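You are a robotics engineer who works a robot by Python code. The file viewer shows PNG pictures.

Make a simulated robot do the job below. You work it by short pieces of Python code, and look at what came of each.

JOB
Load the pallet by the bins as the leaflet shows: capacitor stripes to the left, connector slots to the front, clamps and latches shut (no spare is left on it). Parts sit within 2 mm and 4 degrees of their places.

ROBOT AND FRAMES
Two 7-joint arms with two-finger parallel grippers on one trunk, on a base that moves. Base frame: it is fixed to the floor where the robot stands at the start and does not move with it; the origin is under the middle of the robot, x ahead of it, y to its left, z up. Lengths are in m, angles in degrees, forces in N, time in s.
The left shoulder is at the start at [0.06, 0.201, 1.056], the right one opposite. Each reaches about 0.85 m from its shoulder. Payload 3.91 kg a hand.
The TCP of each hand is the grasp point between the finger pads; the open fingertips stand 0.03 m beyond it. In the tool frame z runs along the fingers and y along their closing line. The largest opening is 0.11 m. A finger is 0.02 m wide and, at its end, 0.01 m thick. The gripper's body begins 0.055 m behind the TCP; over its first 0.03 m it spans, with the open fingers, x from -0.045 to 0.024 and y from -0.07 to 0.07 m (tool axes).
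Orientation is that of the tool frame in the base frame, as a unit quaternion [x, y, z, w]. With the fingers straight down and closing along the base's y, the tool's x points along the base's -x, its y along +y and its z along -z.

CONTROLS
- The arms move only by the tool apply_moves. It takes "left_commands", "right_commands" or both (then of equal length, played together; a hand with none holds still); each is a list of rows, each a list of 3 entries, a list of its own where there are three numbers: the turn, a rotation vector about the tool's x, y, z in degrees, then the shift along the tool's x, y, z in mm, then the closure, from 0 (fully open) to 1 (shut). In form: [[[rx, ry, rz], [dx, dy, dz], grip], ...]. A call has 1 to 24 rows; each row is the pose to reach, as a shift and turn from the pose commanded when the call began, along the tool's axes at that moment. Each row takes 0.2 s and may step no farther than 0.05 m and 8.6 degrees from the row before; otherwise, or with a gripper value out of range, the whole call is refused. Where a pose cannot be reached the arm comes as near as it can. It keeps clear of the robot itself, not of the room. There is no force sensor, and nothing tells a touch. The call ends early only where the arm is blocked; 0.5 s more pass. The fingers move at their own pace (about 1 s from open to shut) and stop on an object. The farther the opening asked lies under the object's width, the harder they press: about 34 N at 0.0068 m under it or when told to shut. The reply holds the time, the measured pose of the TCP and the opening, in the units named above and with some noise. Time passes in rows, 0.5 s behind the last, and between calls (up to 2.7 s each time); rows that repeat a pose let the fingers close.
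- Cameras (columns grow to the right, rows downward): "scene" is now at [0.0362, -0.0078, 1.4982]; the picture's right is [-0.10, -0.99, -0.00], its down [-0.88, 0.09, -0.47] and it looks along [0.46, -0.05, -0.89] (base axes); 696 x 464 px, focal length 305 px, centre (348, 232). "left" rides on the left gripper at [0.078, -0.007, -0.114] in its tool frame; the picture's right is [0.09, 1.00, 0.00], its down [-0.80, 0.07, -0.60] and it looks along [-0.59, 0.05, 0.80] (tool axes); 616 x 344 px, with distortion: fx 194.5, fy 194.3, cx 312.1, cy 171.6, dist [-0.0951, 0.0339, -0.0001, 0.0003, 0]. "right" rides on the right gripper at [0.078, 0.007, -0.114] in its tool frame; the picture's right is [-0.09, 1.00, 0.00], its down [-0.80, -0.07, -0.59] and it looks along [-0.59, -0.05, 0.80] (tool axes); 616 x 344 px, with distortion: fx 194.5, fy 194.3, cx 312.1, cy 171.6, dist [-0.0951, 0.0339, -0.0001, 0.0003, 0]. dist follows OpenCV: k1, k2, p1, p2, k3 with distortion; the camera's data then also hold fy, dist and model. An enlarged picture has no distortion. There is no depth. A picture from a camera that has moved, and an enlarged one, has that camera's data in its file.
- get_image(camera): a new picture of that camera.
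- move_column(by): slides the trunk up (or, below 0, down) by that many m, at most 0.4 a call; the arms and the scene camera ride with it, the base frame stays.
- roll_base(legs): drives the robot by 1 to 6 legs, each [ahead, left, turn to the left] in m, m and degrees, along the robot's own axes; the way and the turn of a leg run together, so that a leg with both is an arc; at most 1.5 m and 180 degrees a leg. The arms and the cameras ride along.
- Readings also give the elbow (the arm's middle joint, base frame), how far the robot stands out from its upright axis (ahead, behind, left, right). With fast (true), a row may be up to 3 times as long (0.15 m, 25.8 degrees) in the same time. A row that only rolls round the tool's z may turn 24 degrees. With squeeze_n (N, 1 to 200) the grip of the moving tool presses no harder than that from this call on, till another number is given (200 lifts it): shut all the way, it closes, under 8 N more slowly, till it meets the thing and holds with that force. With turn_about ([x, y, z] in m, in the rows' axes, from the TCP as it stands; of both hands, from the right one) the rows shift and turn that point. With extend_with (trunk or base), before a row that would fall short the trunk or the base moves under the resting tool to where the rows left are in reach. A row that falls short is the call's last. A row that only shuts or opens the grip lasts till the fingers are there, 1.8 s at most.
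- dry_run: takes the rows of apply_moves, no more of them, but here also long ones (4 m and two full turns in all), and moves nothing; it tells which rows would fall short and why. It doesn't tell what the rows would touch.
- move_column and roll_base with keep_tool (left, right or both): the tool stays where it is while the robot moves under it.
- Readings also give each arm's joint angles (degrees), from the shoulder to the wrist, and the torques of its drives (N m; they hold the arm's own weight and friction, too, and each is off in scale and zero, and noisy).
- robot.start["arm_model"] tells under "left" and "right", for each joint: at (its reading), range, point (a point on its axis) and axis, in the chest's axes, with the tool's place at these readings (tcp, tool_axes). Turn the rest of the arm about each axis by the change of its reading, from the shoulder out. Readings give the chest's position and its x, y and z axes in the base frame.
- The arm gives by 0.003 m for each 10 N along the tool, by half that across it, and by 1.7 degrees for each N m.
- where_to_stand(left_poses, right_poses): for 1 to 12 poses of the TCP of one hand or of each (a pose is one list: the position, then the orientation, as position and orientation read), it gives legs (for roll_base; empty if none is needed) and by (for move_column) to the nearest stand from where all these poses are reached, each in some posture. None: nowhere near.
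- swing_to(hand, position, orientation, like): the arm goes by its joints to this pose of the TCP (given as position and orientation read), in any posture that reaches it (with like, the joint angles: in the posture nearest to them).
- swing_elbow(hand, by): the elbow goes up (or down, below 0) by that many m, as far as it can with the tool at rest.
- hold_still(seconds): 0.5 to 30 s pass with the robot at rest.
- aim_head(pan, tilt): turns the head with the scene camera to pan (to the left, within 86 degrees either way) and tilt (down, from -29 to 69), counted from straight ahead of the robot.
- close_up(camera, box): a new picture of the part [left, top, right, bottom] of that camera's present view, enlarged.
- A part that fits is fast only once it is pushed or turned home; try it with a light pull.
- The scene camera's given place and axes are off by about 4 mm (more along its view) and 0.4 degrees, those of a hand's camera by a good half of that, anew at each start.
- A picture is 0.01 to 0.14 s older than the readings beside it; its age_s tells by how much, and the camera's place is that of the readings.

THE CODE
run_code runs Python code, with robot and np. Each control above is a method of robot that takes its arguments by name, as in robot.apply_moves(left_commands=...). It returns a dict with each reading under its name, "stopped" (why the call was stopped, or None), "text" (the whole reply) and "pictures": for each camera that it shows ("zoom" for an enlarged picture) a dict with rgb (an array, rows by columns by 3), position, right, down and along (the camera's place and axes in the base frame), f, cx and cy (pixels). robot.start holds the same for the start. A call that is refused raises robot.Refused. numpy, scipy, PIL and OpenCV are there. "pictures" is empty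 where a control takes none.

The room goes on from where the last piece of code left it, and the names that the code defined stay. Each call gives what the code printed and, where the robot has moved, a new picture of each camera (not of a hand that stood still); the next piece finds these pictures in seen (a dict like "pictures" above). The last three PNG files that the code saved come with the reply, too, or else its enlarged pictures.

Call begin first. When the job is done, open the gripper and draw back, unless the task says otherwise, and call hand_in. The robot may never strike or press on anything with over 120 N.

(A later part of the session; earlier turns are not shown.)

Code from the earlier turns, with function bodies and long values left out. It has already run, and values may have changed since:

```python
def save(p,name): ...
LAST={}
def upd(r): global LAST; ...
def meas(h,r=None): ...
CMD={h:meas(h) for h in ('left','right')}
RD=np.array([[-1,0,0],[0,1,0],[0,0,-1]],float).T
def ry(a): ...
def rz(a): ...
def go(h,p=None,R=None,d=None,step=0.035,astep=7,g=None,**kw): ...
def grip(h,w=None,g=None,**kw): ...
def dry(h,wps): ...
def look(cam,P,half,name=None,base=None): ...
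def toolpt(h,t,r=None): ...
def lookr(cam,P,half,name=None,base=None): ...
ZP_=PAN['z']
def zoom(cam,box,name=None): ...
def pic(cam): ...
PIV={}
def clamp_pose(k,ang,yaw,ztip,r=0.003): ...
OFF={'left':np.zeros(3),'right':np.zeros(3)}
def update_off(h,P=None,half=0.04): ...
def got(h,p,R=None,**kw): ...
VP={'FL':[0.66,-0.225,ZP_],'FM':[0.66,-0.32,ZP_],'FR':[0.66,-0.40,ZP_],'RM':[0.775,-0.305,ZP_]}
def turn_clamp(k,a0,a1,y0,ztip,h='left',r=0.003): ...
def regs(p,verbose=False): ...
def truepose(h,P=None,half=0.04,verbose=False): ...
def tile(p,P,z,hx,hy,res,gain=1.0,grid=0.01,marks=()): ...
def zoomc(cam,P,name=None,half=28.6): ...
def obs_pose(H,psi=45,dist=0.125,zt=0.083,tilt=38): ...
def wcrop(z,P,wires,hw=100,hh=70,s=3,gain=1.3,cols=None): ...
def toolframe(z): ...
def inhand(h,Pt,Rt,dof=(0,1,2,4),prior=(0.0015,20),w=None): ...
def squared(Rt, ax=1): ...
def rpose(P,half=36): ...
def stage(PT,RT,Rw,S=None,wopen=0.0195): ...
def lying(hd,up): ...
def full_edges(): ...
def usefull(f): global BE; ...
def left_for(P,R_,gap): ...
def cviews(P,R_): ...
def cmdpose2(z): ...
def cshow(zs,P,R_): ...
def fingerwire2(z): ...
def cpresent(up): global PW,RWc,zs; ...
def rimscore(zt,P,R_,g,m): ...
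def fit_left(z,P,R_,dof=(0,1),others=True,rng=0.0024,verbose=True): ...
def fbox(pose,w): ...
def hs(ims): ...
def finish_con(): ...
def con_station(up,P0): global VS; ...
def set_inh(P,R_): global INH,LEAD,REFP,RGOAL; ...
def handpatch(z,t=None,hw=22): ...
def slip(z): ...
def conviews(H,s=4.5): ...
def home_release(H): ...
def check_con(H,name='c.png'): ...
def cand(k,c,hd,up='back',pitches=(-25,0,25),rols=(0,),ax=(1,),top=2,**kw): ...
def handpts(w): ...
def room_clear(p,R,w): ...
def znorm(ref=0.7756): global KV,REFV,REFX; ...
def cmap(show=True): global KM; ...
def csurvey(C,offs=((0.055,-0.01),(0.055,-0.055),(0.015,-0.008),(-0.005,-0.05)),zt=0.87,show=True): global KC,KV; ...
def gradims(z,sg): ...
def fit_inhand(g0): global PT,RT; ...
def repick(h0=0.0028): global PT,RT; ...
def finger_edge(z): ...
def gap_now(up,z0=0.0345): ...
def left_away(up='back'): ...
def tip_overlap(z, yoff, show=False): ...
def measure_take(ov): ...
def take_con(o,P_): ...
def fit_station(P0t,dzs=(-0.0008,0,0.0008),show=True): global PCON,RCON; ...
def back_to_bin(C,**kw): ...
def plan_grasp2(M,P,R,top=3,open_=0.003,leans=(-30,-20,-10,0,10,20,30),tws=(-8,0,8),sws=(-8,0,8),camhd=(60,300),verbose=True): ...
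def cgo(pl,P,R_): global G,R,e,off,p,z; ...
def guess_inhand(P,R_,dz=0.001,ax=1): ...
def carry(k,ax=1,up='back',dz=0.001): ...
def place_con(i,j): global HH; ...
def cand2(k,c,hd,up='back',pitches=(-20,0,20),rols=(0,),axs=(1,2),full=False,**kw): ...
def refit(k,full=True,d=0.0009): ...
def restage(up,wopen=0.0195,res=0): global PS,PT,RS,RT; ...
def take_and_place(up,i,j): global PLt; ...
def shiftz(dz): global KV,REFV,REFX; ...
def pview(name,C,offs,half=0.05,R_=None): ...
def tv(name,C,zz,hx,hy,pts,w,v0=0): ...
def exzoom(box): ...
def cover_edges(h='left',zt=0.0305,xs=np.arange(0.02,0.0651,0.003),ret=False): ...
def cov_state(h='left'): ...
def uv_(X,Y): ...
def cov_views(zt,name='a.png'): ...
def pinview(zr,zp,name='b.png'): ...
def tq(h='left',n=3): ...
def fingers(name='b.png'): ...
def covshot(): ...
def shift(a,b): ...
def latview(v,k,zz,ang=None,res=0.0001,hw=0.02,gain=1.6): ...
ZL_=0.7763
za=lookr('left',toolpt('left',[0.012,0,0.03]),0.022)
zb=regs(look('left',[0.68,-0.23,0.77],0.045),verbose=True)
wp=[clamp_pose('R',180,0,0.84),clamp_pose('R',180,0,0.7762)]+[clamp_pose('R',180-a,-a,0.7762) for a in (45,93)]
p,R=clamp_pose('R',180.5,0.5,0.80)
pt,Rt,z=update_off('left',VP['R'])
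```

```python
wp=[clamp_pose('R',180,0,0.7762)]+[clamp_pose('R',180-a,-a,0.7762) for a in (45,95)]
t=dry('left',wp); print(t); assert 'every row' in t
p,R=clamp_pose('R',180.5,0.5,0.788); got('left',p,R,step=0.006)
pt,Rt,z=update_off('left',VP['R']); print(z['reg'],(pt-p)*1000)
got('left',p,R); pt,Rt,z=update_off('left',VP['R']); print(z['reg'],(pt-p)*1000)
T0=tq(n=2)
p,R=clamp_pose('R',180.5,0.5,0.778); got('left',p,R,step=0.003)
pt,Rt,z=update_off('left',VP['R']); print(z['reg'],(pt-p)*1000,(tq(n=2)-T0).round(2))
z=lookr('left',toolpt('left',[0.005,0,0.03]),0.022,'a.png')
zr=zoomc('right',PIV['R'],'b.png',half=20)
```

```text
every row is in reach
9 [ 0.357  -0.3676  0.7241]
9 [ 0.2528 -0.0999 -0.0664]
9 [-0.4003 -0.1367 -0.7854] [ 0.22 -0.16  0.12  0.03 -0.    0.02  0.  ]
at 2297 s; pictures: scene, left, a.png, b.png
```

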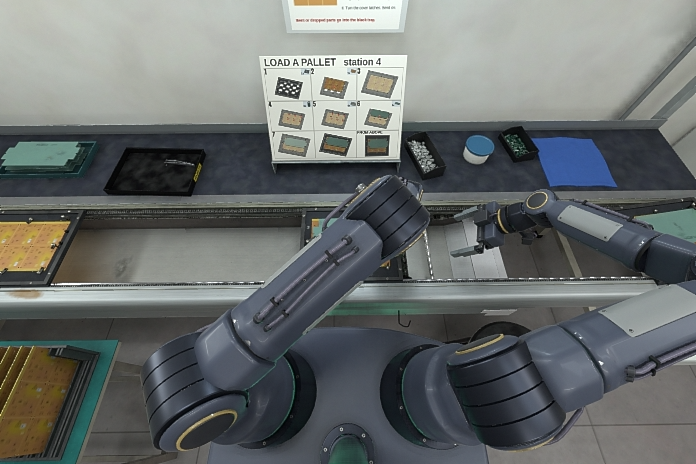

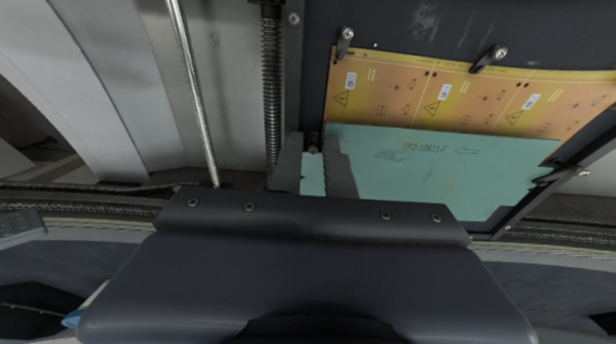

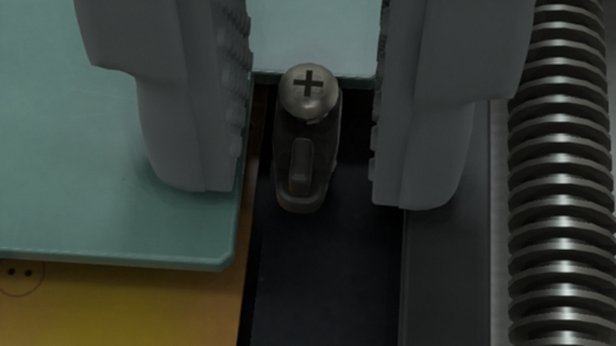

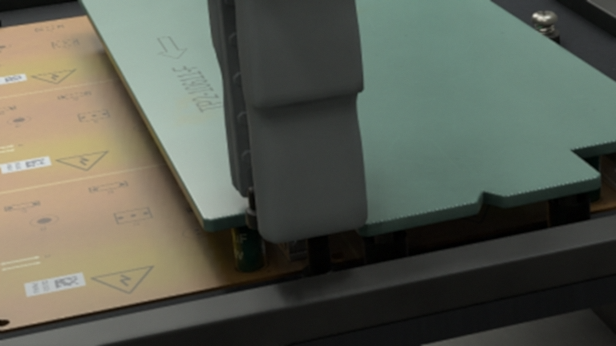

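```python
ZL_=0.7767
p,R=clamp_pose('R',180.5,0.5,ZL_); got('left',p,R,step=0.002)
pt,Rt,z=update_off('left',VP['R']); print(z['reg'],(pt-p)*1000,(tq(n=2)-T0).round(2))
w=grip('left',0.004,squeeze_n=15); print('w',w)
assert 0.007<w<0.0095
turn_clamp('R',180.5,135.5,0.5,ZL_)
p,R=clamp_pose('R',135.5,-44.5,ZL_)
pt,Rt,z=truepose('left',VP['R']); print(z['reg'],(pt-p)*1000,tq(n=2).round(2),T0.round(2),LAST['left_width'])
z=lookr('left',toolpt('left',[0.008,0,0.03]),0.02,'a.png')
zr=zoomc('right',PIV['R'],'b.png',half=20)
```

```text
9 [ 0.4567 -0.2421  0.8095] [ 0.02 -0.02  0.1  -0.03  0.   -0.   -0.01]
w 0.0089
6 [-0.2944  0.6829 -0.5181] [ -3.69 -18.2   -2.2   -3.34  -0.34   0.    -0.12] [ -4.62 -18.3   -2.08  -3.09  -0.     0.01  -0.15] 0.0088
at 2303 s; pictures: scene, left, a.png, b.png
```

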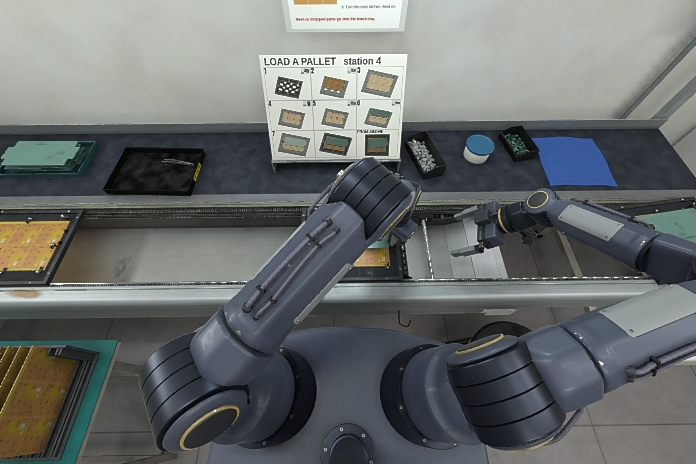

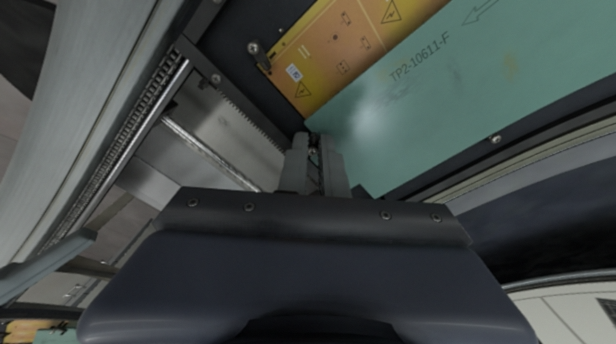

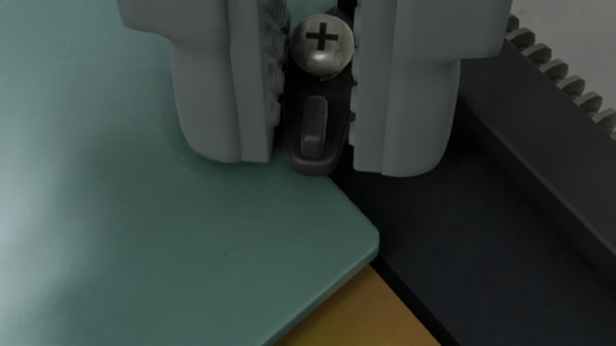

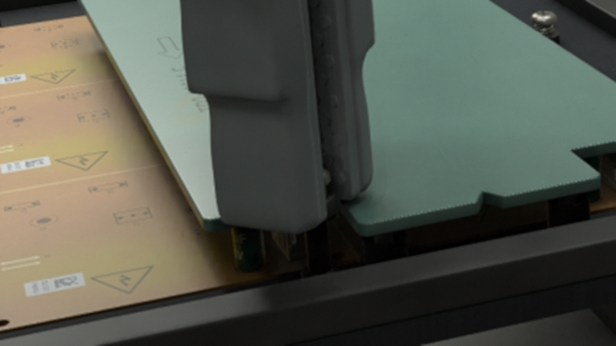

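```python
OFF['left']=OFF['left']+np.array([-0.0001,0.0004,-0.0005])
turn_clamp('R',135.5,110.5,-44.5,ZL_); print(tq(n=1).round(2),LAST['left_width'])
turn_clamp('R',110.5,89,-69.5,ZL_); print(tq(n=1).round(2),LAST['left_width'],LAST['left_joint angles'])
zb=regs(look('left',[0.68,-0.41,0.77],0.04),verbose=True)
save(np.hstack([latview(zb,'R',0.779),latview(zb,'R',0.7825)]),'a.png')
```

```text
[ -4.35 -18.85  -1.4   -4.1   -0.22  -0.35  -0.11] 0.0088
[ -5.99 -18.87   0.4   -4.15   0.16  -0.48  -0.12] 0.0089 [-43.3, 83.5, -17.7, 68.0, 3.0, 42.0, -53.9]
reg 4 0.015 [-0.07  0.51  0.7 ] [-0.   -0.07  0.09]
at 2306 s; pictures: scene, left, a.png
```

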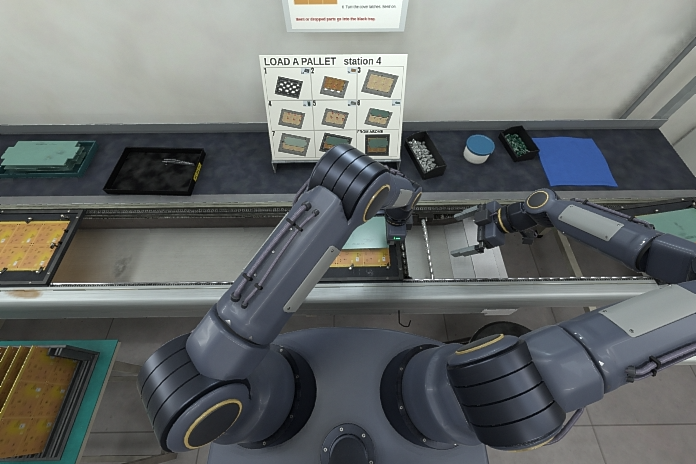

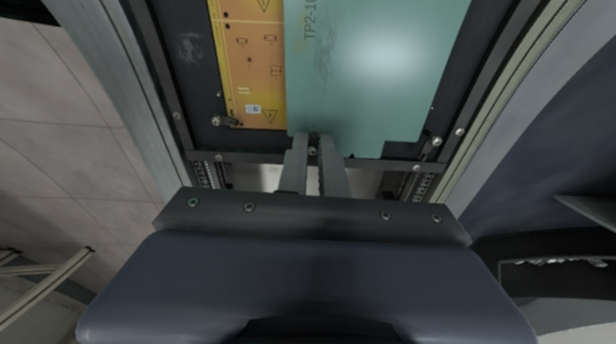

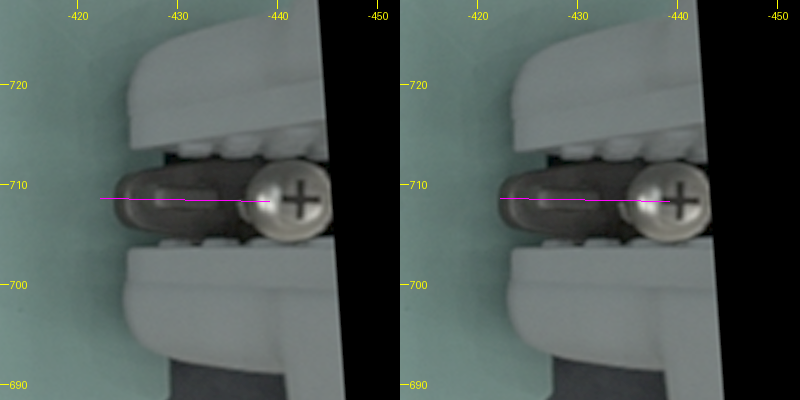

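```python
grip('left',0.016); go('left',d=[0,0,0.02],step=0.006); go('left',d=[0,0,0.04],step=0.02)
p,R=obs_pose(np.array([0.79,-0.43,0.777]),psi=75,dist=0.235,zt=0.095)
t=dry('right',[(p,R)]); print(t)
if 'every' in t: go('right',p,R,step=0.02,astep=5)
go('left',[0.76,-0.42,0.88],rz(0)@RD,step=0.025)
wp=[clamp_pose('RR',258.5,78.5,0.84),clamp_pose('RR',258.5,78.5,0.7767)]+[clamp_pose('RR',258.5-a,78.5-a,0.7767) for a in (40,80)]
t=dry('left',wp); print(t,LAST['left_joint angles'],LAST['left_elbow'])
```

```text
every row is in reach
every row is in reach [-48.9, 82.1, -37.5, 61.3, 26.1, 56.3, 21.0] [0.3434, -0.5067, 1.2628]
at 2313 s; pictures: scene, right, left
```

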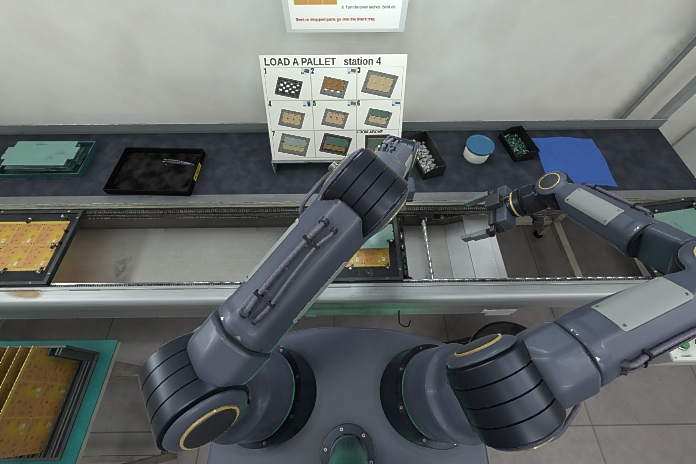

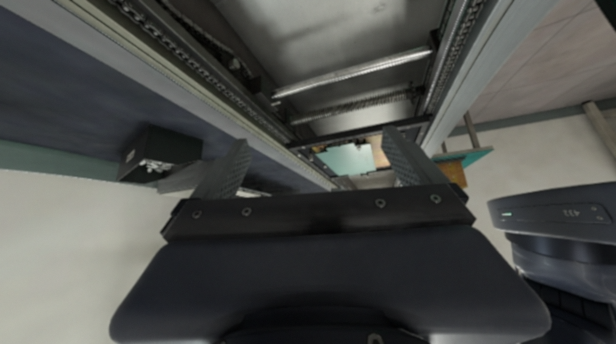

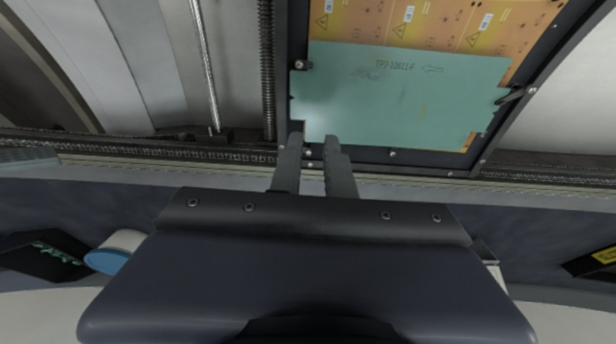

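```python
p,R=clamp_pose('RR',258.5,78.5,0.83); got('left',p,R,step=0.02)
p,R=clamp_pose('RR',258.5,78.5,0.80); got('left',p,R,step=0.012)
VP['RR']=np.array([0.665,-0.40,ZP_])
pt,Rt,z=update_off('left',VP['RR']); print(z['reg'],(pt-p)*1000,OFF['left']*1000,LAST['left_joint angles'])
z2=lookr('left',[0.805,-0.43,0.78],0.025)
save(hs([z['rgb'][::-1,::-1],z2['rgb'][::-1,::-1]]),'a.png')
zr=zoomc('right',PIV['RR']+[0,0,0.008],'b.png',half=20)
```

```text
4 [ 2.0188 -1.0948 -0.8183] [-0.2835 -2.8488 -0.6381] [-42.9, 96.9, -50.0, 40.4, 39.4, 64.4, 97.0]
at 2317 s; pictures: scene, left, a.png, b.png
```

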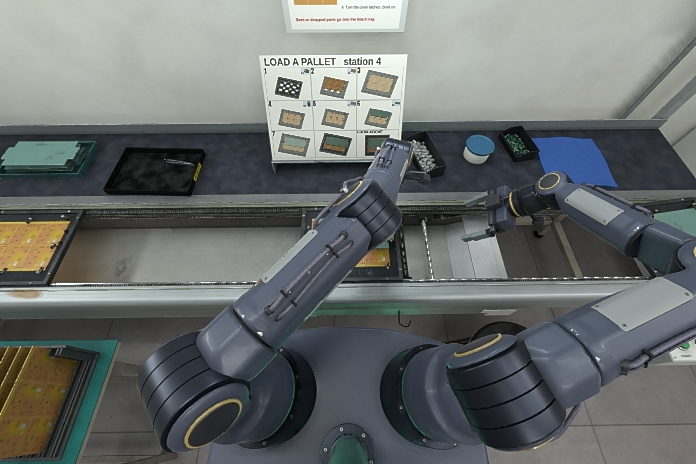

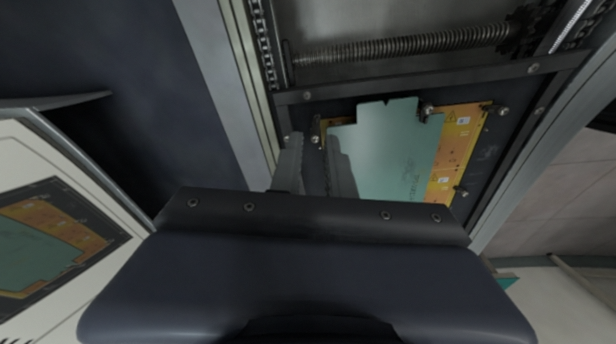

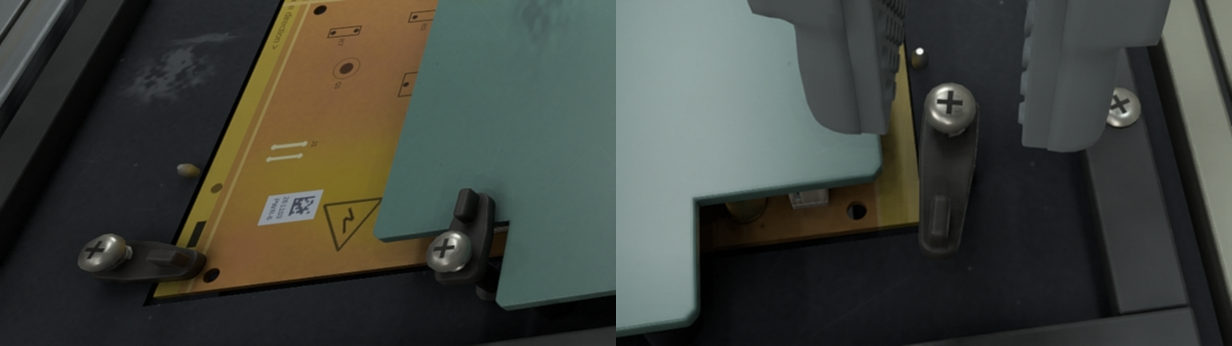

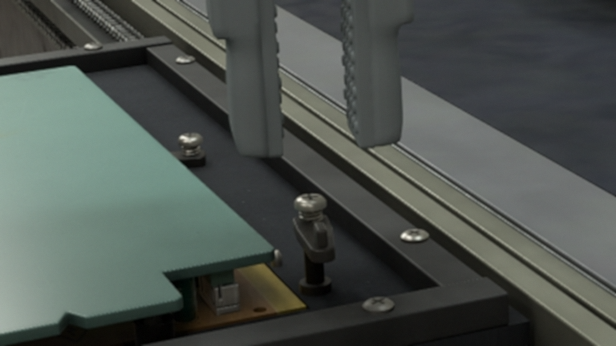

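```python
p,R=clamp_pose('RR',258.5,78.5,0.788); got('left',p,R,step=0.006)
pt,Rt,z=update_off('left',VP['RR']); print(z['reg'],(pt-p)*1000)
got('left',p,R); pt,Rt,z=update_off('left',VP['RR']); print(z['reg'],(pt-p)*1000)
T0=tq(n=2)
p,R=clamp_pose('RR',258.5,78.5,0.7785); got('left',p,R,step=0.003)
pt,Rt,z=update_off('left',VP['RR']); print(z['reg'],(pt-p)*1000,(tq(n=2)-T0).round(2))
z=toolframe(lookr('left',toolpt('left',[0.005,0,0.03]),0.022))
ex=Rt.T@(PIV['RR']-pt); print(ex*1000)
save(wcrop(z,[0.005,0,0.03],[[ex+[0.006,0,0],ex-[0.006,0,0]],[ex+[0,0.006,0],ex-[0,0.006,0]]],200,150,2,1.4),'a.png')
zr=zoomc('right',PIV['RR'],'b.png',half=15)
```

```text
4 [-0.5101  0.8468  0.3583]
4 [-0.2803 -0.0192 -0.3717]
4 [0.0016 0.1498 0.2297] [ 0.1  -0.04  0.05 -0.06 -0.    0.01 -0.01]
[-2.745  -0.0856 24.7049]
at 2321 s; pictures: scene, left, a.png, b.png
```

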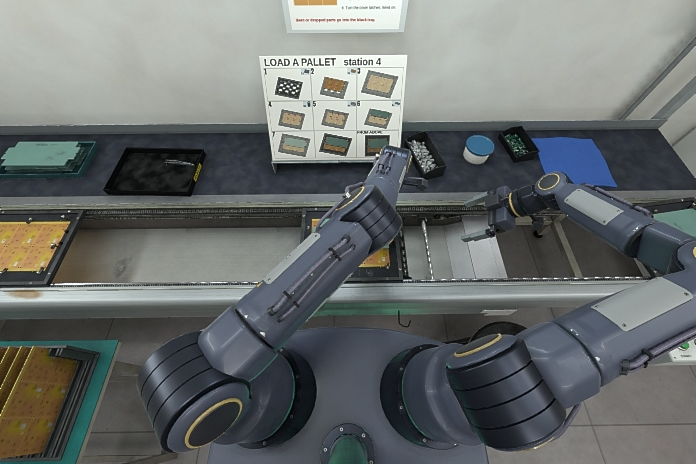

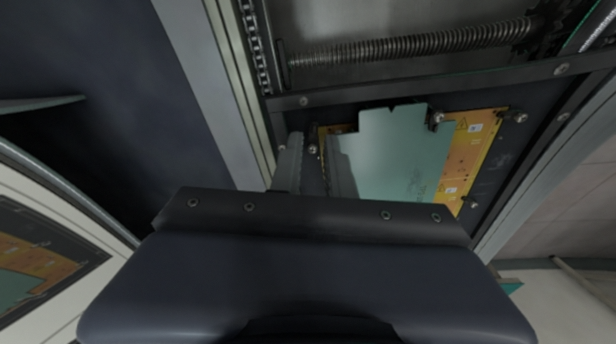

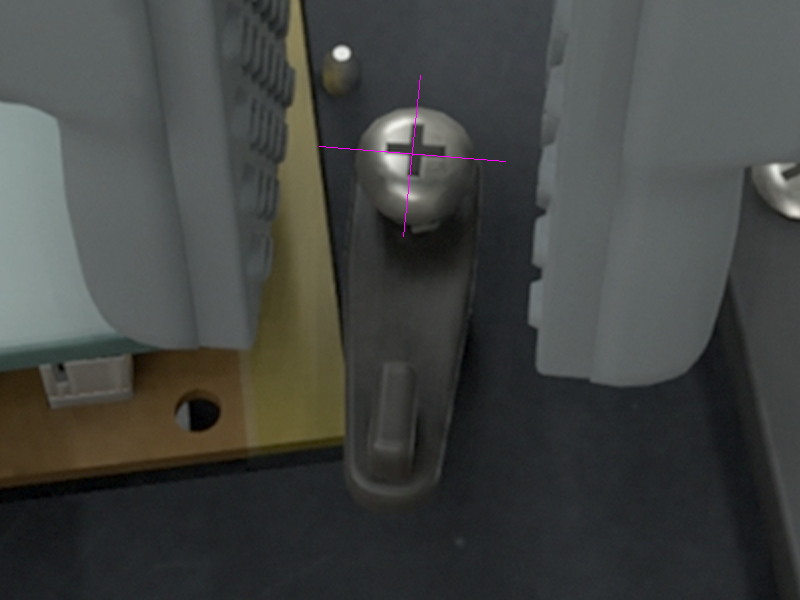

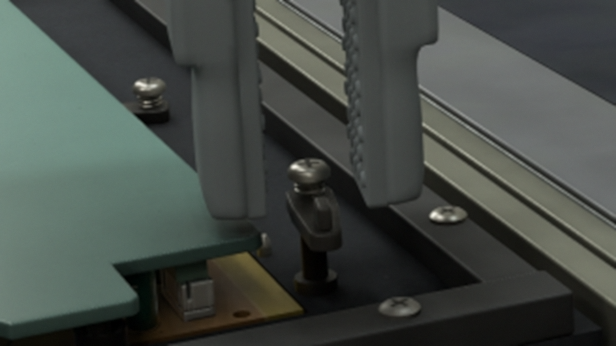

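```python
p,R=clamp_pose('RR',258.5,78.5,ZL_); got('left',p,R,step=0.002)
pt,Rt,z=truepose('left',VP['RR']); print(z['reg'],(pt-p)*1000,(tq(n=2)-T0).round(2))
w=grip('left',0.004,squeeze_n=15); print('w',w)
assert 0.007<w<0.0095
turn_clamp('RR',258.5,223.5,78.5,ZL_)
p,R=clamp_pose('RR',223.5,43.5,ZL_)
pt,Rt,z=truepose('left',VP['RR']); print(z['reg'],(pt-p)*1000,tq(n=2).round(2),T0.round(2),LAST['left_width'])
z=lookr('left',toolpt('left',[0.010,0,0.03]),0.02,'a.png')
zr=zoomc('right',PIV['RR'],'b.png',half=15)
```

```text
4 [-0.2611 -0.0959 -0.0196] [ 0.1  -0.02  0.17 -0.06 -0.01 -0.01  0.01]
w 0.0081
7 [ 0.0475  0.1607 -0.5054] [ -5.79 -20.43  -1.87  -3.91   0.01  -0.    -0.16] [ -5.7  -20.24  -2.34  -3.35   0.    -0.01  -0.16] 0.0081
at 2327 s; pictures: scene, left, a.png, b.png
```

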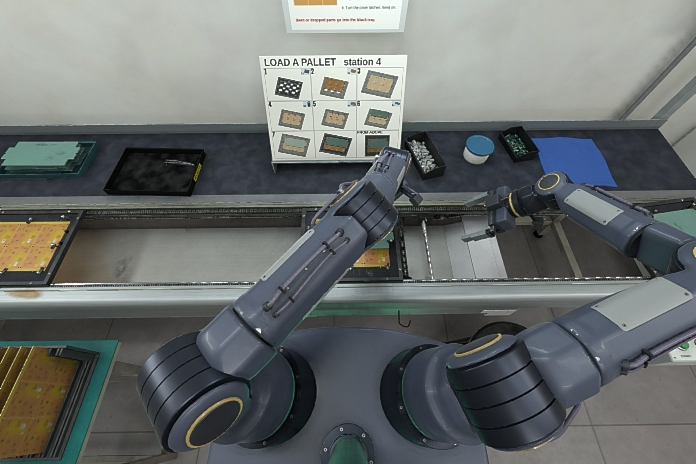

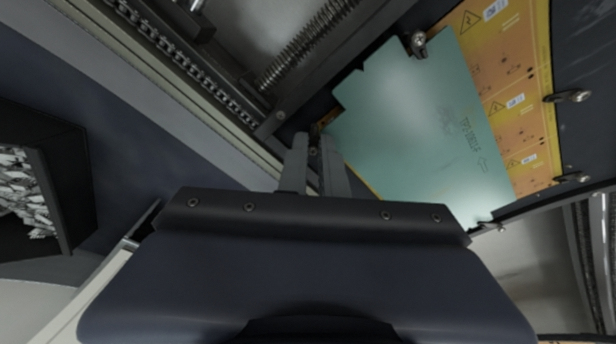

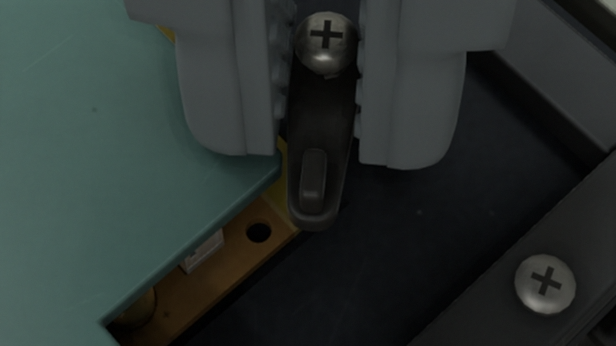

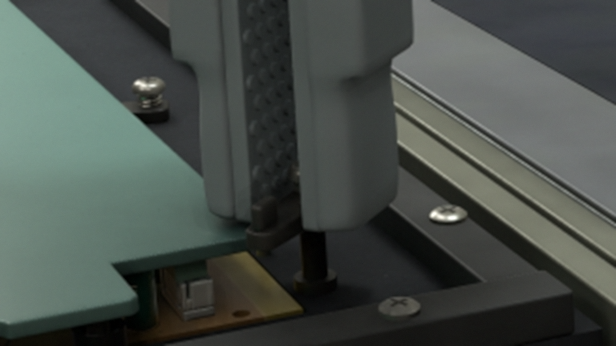

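```python
OFF['left']=OFF['left']+np.array([0,0,-0.0004])
turn_clamp('RR',223.5,203.5,43.5,ZL_); print(tq(n=1).round(2),LAST['left_width'])
za=lookr('left',toolpt('left',[0.010,0,0.03]),0.02)
turn_clamp('RR',203.5,181,23.5,ZL_); print(tq(n=1).round(2),LAST['left_width'],LAST['left_joint angles'])
zb=regs(look('left',[0.735,-0.41,0.77],0.08),verbose=True)
zc=lookr('left',toolpt('left',[0.010,0,0.03]),0.02)
save(np.hstack([latview(zb,'RR',0.779),latview(zb,'RR',0.7825)]),'a.png')
save(hs([za['rgb'][::-1,::-1],zc['rgb'][::-1,::-1]]),'b.png')
```

```text
[ -6.3  -22.2   -2.35  -4.78  -0.05   0.1   -0.12] 0.0081
[ -6.08 -20.55  -1.27  -4.48   0.18  -0.2   -0.13] 0.0078 [-40.2, 95.8, -40.2, 41.6, 28.9, 59.7, 22.5]
reg: too few marks 0
at 2331 s; pictures: scene, left, a.png, b.png
```

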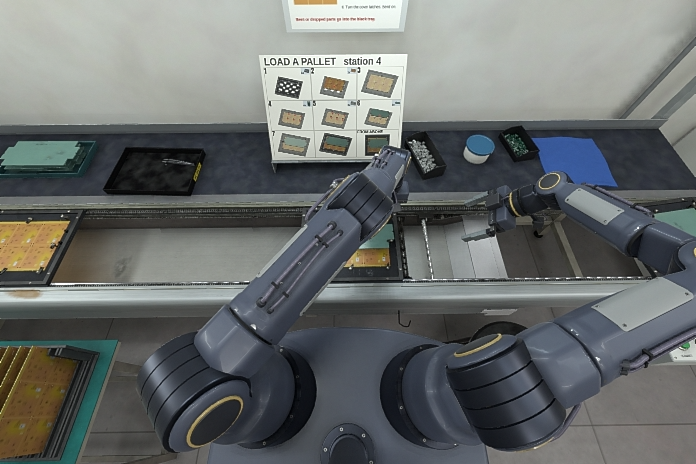

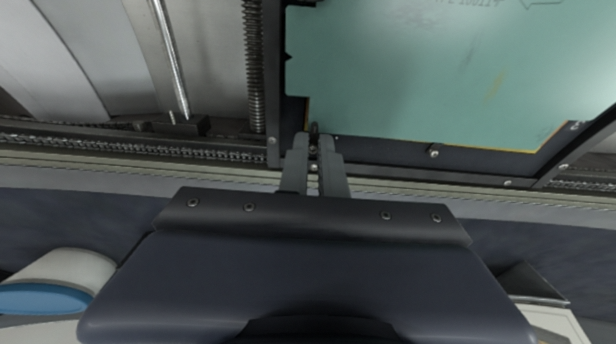

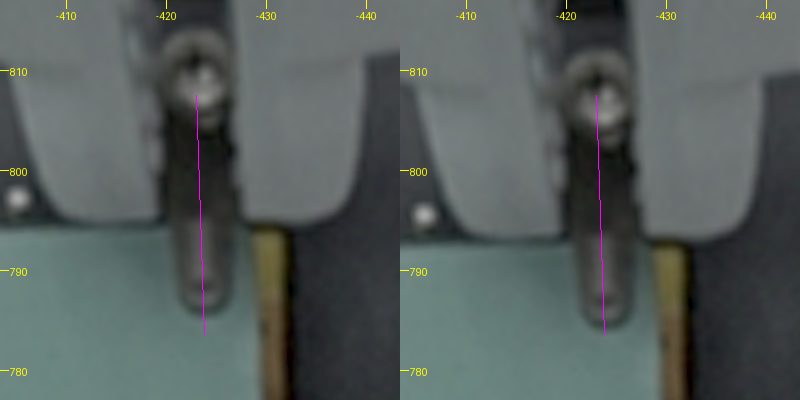

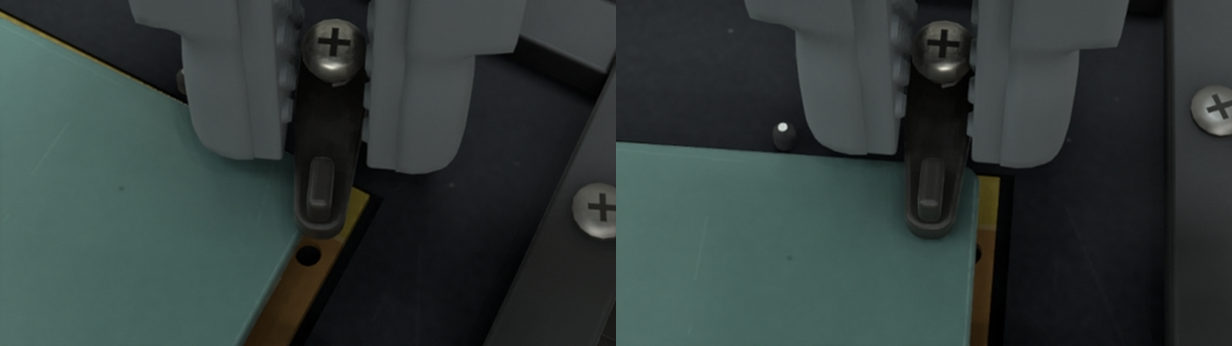

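```python
grip('left',0.016); go('left',d=[0,0,0.02],step=0.006); go('left',d=[0,0,0.06],step=0.02)
go('left',[0.70,-0.315,0.93],RD,step=0.025)
grip('left',g=0.0,squeeze_n=200)
upd(robot.hold_still(seconds=0.5))
FL_=regs(look('left',[0.715,-0.315,0.77],0.15),verbose=True)
go('left',[0.62,0.02,1.02],RD,step=0.03)
FS=regs(zoomc('scene',[0.715,-0.315,0.76],half=42),verbose=True)
save(tile(FS,[0.715,-0.315],0.7745,0.135,0.16,0.00025,gain=1.3),'a.png')
save(np.vstack([np.hstack([latview(v,k,0.779) for k in ('L','R','RR')]) for v in (FS,FL_)]),'b.png')
```

```text
reg 19 0.026 [-0.3  -0.57  0.27] [-0.01 -0.06  0.14]
reg 19 0.01 [-0.18 -0.11 -0.04] [-0.02  0.02  0.08]
at 2341 s; pictures: scene, left, a.png, b.png
```

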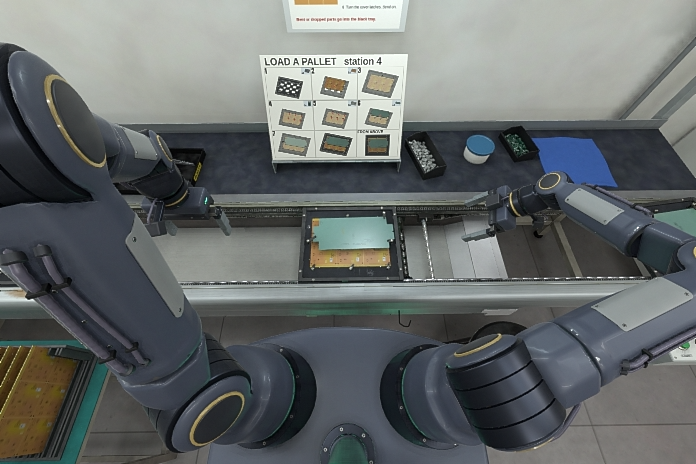

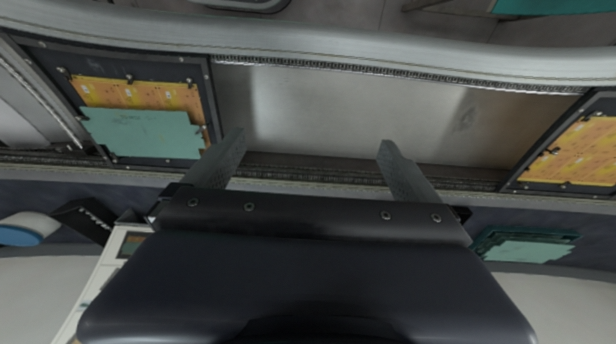

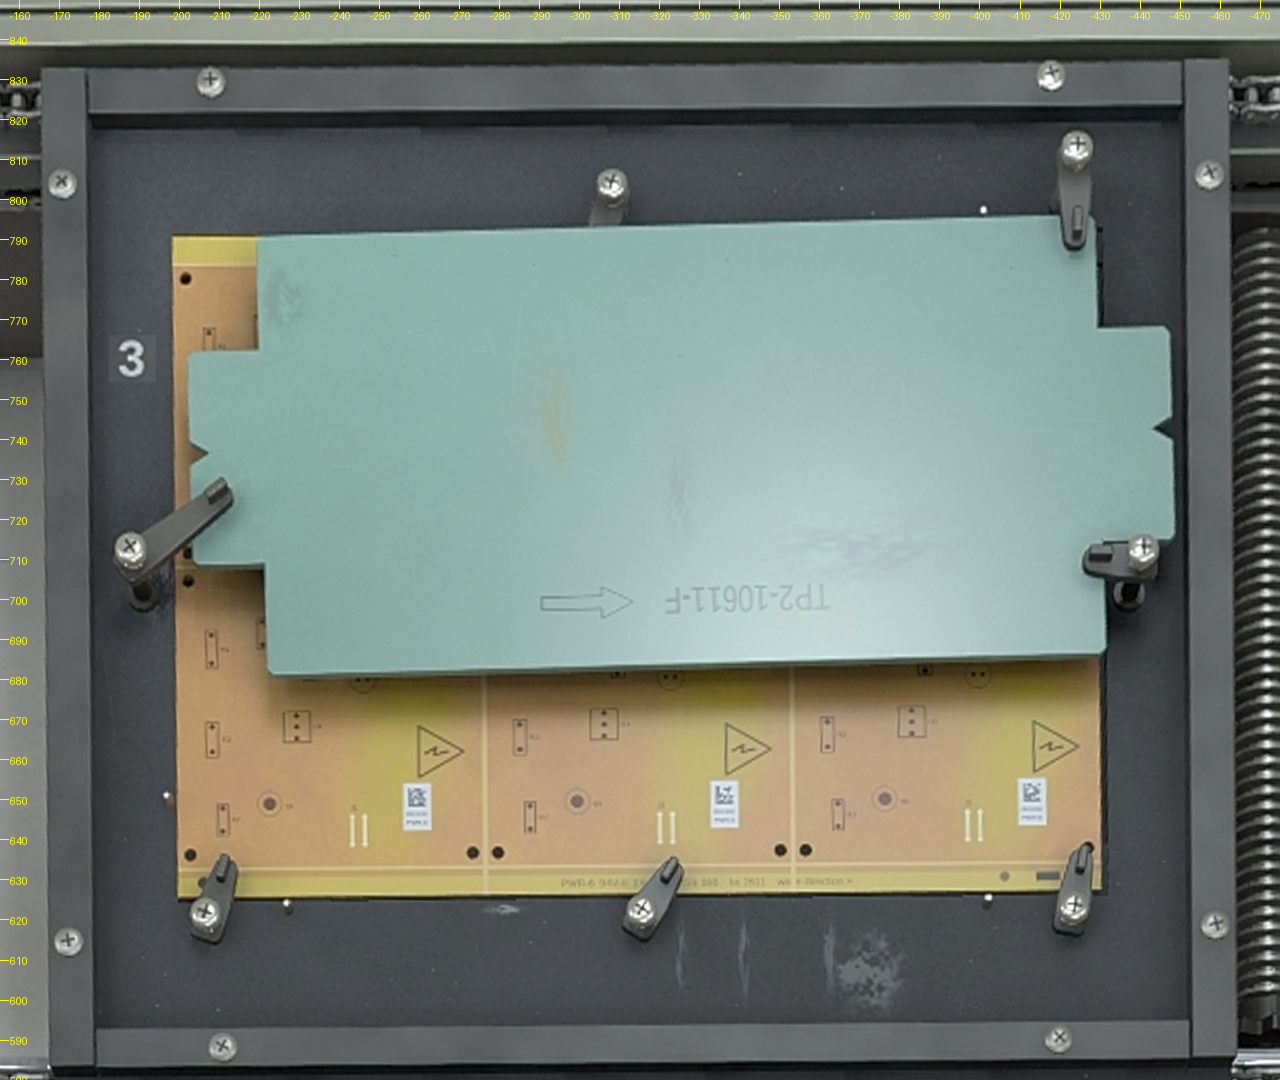

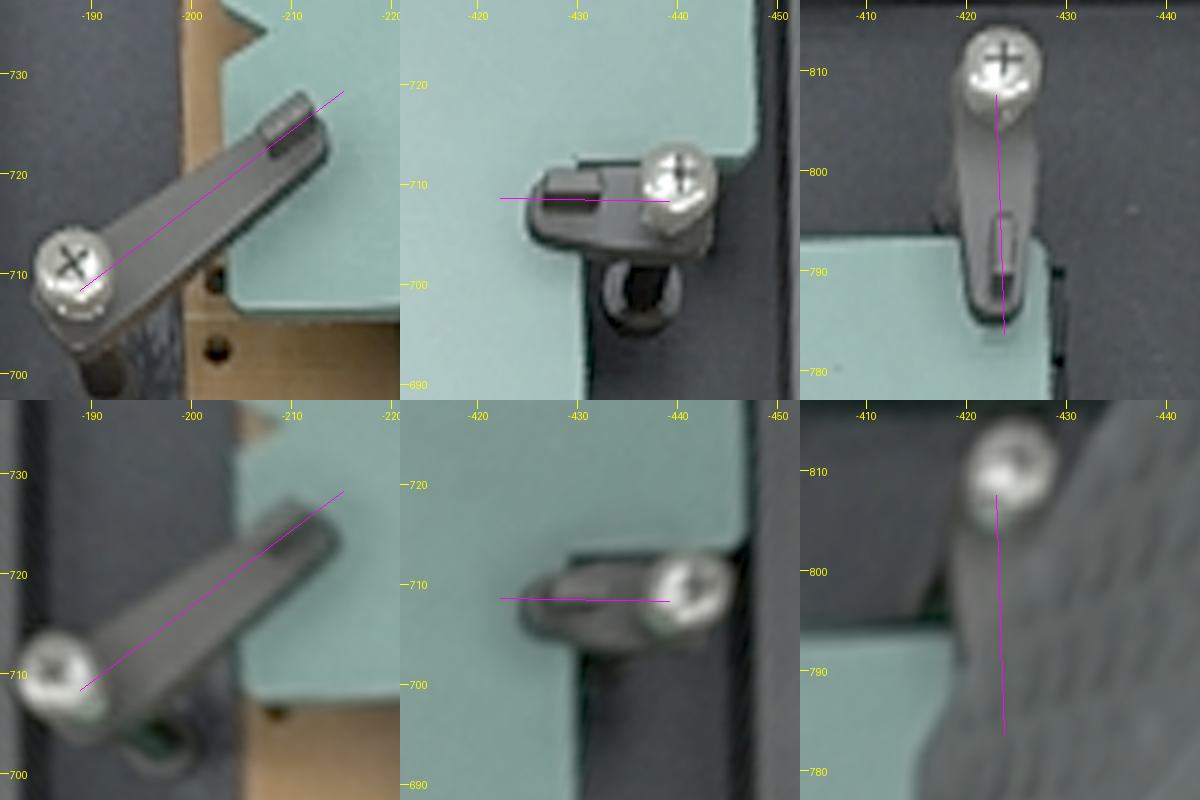

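```python
p,R=obs_pose(np.array([0.70,-0.345,0.765]),psi=30,dist=0.17,zt=0.068)
mid=(CMD['right'][0]+p)/2+[0,0,0.04]
t=dry('right',[(mid,rz(52)@ry(-38)@RD),(p,R)]); print(t)
if 'every' in t:
    go('right',mid,rz(52)@ry(-38)@RD,step=0.025,astep=5); go('right',p,R,step=0.02,astep=5); upd(robot.hold_still(seconds=0.5))
    ims=[]
    for Y_ in (-0.265,-0.343,-0.421):
        z=zoomc('right',[0.695,Y_,0.765],half=14); ims.append((255*(z['rgb'][::-1,::-1]/255.)**0.65).astype(np.uint8))
    z=zoomc('right',[0.71,-0.34,0.765],half=50); ims.append((255*(z['rgb'][::-1,::-1]/255.)**0.8).astype(np.uint8))
    h=min(i.shape[0] for i in ims); w=min(i.shape[1] for i in ims); ims=[i[:h,:w] for i in ims]
    save(np.vstack([np.hstack(ims[:2]),np.hstack(ims[2:])]),'a.png')
```

```text
right hand would fall short: row 2 (row 2: the arm would meet the robot's body; short by 0.018 m and 3.0 degrees; the last pose is in reach with the trunk moved by -0.2 m; with extend_with the robot looks for a place from which the rows are in reach)
at 2341 s; pictures: scene
```

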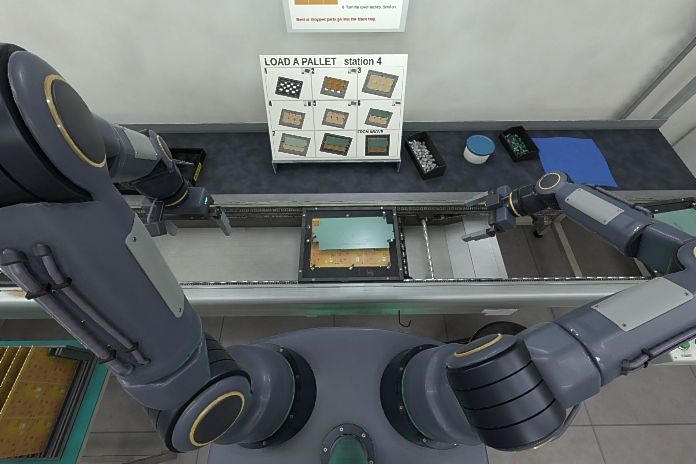

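```python
p,R=obs_pose(np.array([0.71,-0.375,0.765]),psi=45,dist=0.16,zt=0.07)
mid=(CMD['right'][0]+p)/2+[0,0,0.03]
t=dry('right',[(mid,rz(60)@ry(-38)@RD),(p,R)]); print(t)
if 'every' in t:
    go('right',mid,rz(60)@ry(-38)@RD,step=0.025,astep=5); go('right',p,R,step=0.02,astep=5); upd(robot.hold_still(seconds=0.5))
    ims=[]
    for Y_ in (-0.265,-0.343,-0.421):
        z=zoomc('right',[0.695,Y_,0.765],half=12); ims.append((255*(z['rgb'][::-1,::-1]/255.)**0.65).astype(np.uint8))
    z=zoomc('right',[0.72,-0.36,0.765],half=42); ims.append((255*(z['rgb'][::-1,::-1]/255.)**0.8).astype(np.uint8))
    h=min(i.shape[0] for i in ims); w=min(i.shape[1] for i in ims); ims=[i[:h,:w] for i in ims]
    save(np.vstack([np.hstack(ims[:2]),np.hstack(ims[2:])]),'a.png')
```

```text
every row is in reach
at 2345 s; pictures: scene, right, a.png
```

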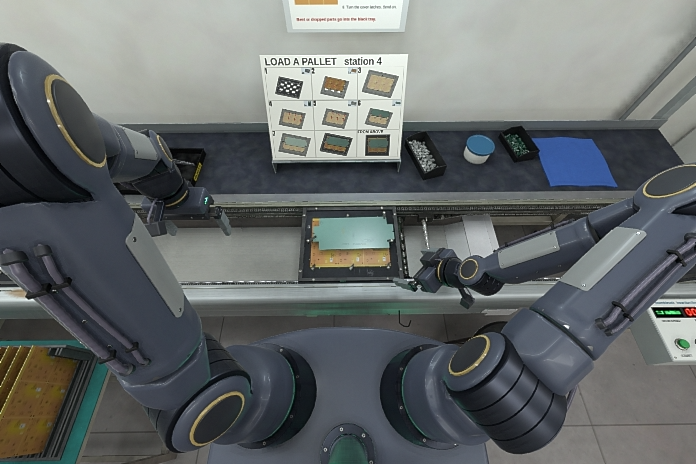

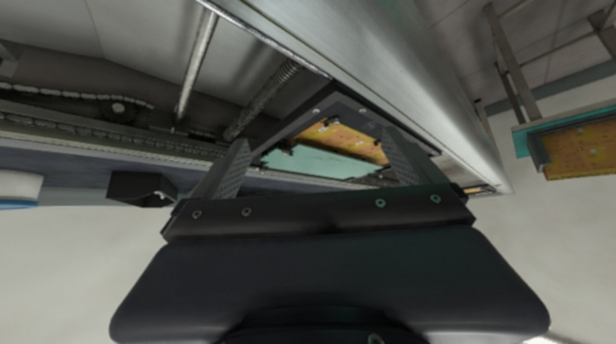

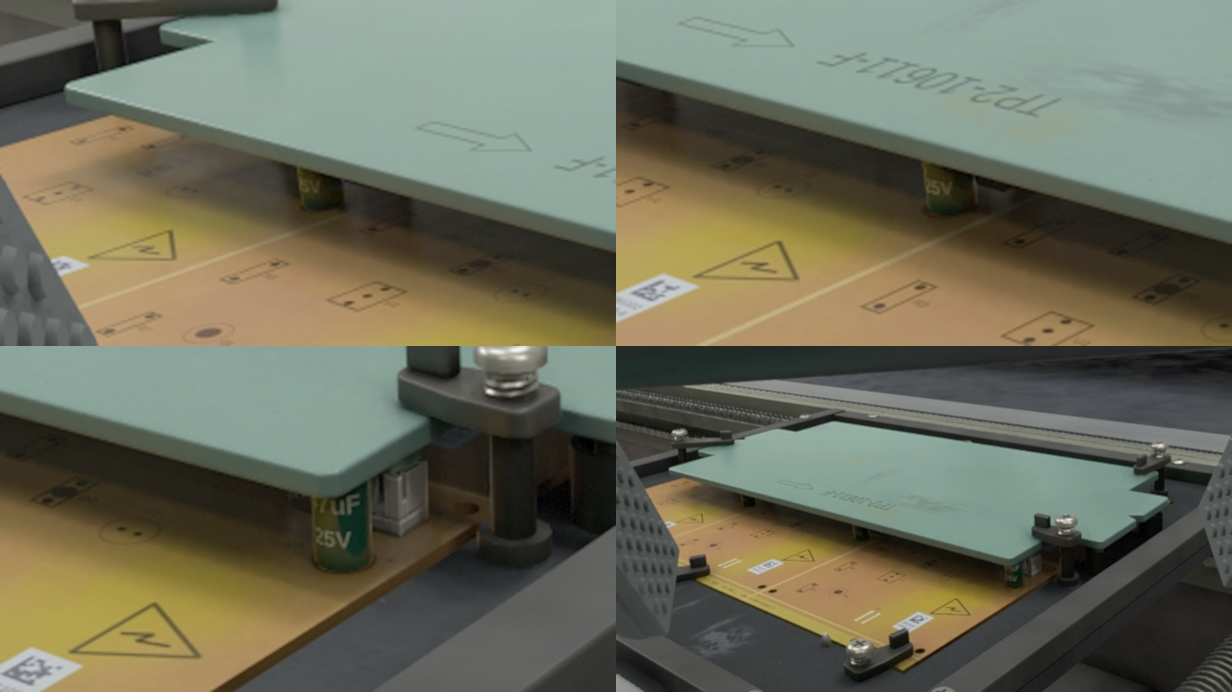

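```python
go('right',d=[0,-0.05,0.12],step=0.025)
t=dry('right',[([0.58,-0.69,1.08],RD)]); print(t)
if 'every' in t: go('right',[0.58,-0.69,1.08],RD,step=0.03,astep=6)
go('left',[0.58,0.10,1.10],RD,step=0.03)
upd(robot.hold_still(seconds=3))
print(LAST['left_width'],LAST['right_width'],meas('left')[0],meas('right')[0])
ps=pic('scene')
a=zoom('scene',[395,112,545,212]); b=zoomc('scene',[0.715,-0.315,0.76],half=45)
save(hs([a['rgb'],b['rgb']]),'a.png')
c=zoomc('left',[1.037,0.745,0.75],half=45); d=zoomc('left',[1.0,0.33,0.75],half=45)
save(hs([c['rgb'][::-1,::-1],d['rgb'][::-1,::-1]]),'b.png')
```

```text
every row is in reach
0.1098 0.1099 [0.5802 0.1016 1.0971] [ 0.5818 -0.69    1.0804]
at 2353 s; pictures: scene, right, left, a.png, b.png
```

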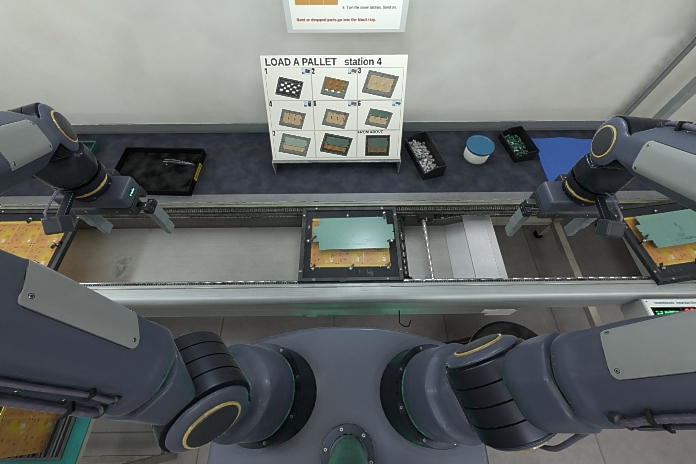

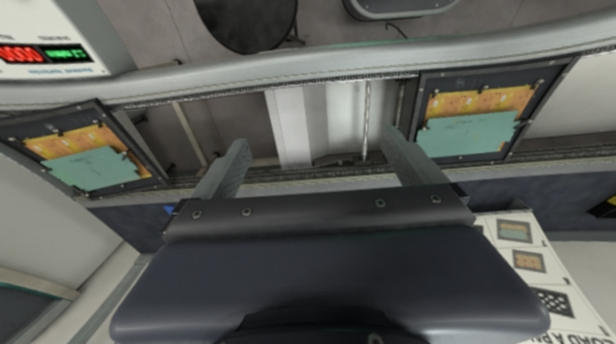

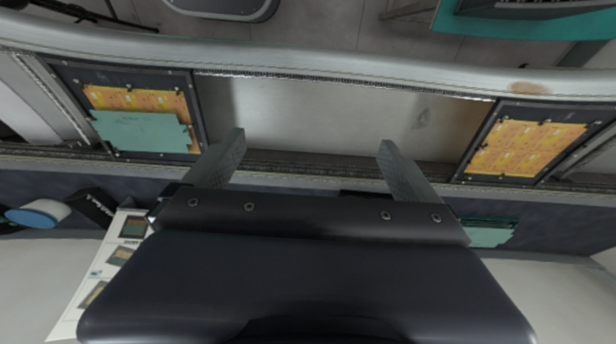

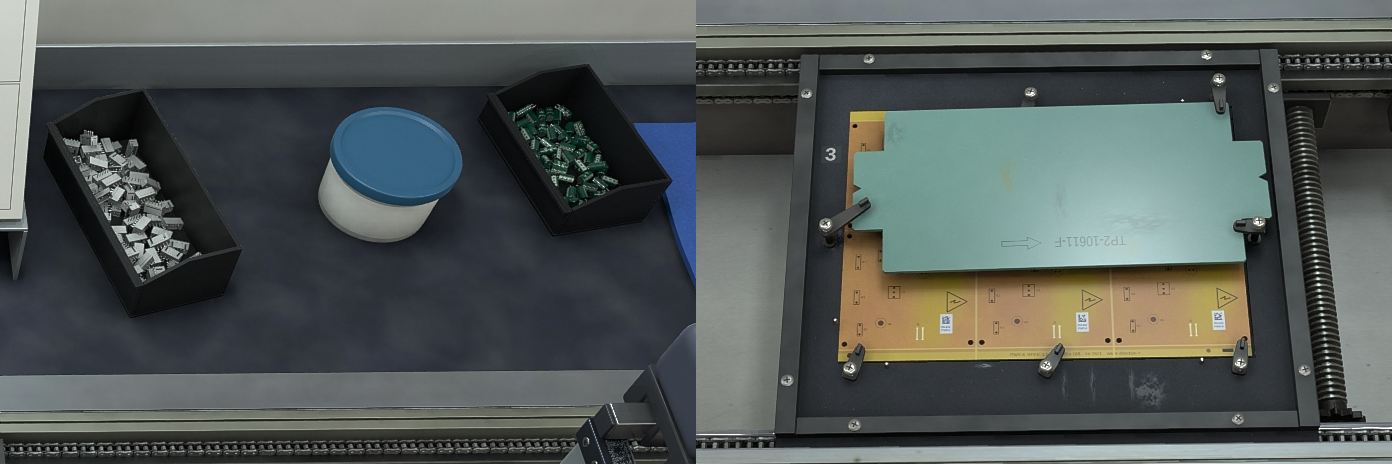

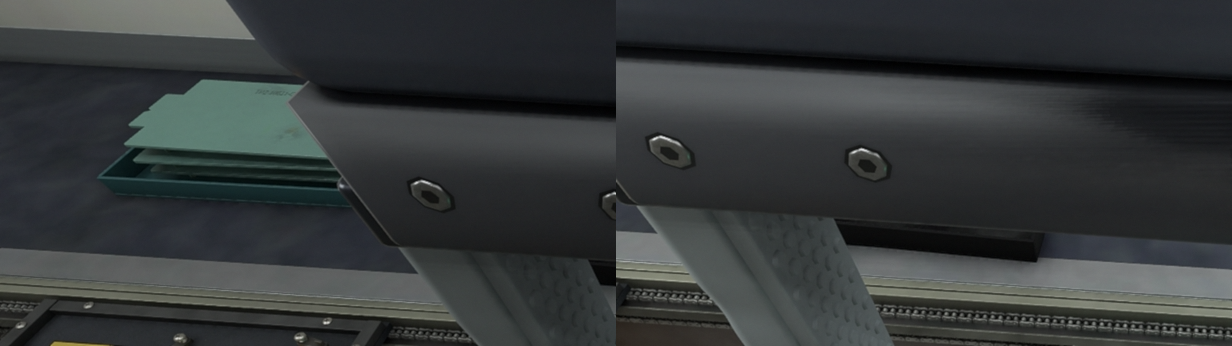

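Request:
hand_in()

```text
Handed in.
```

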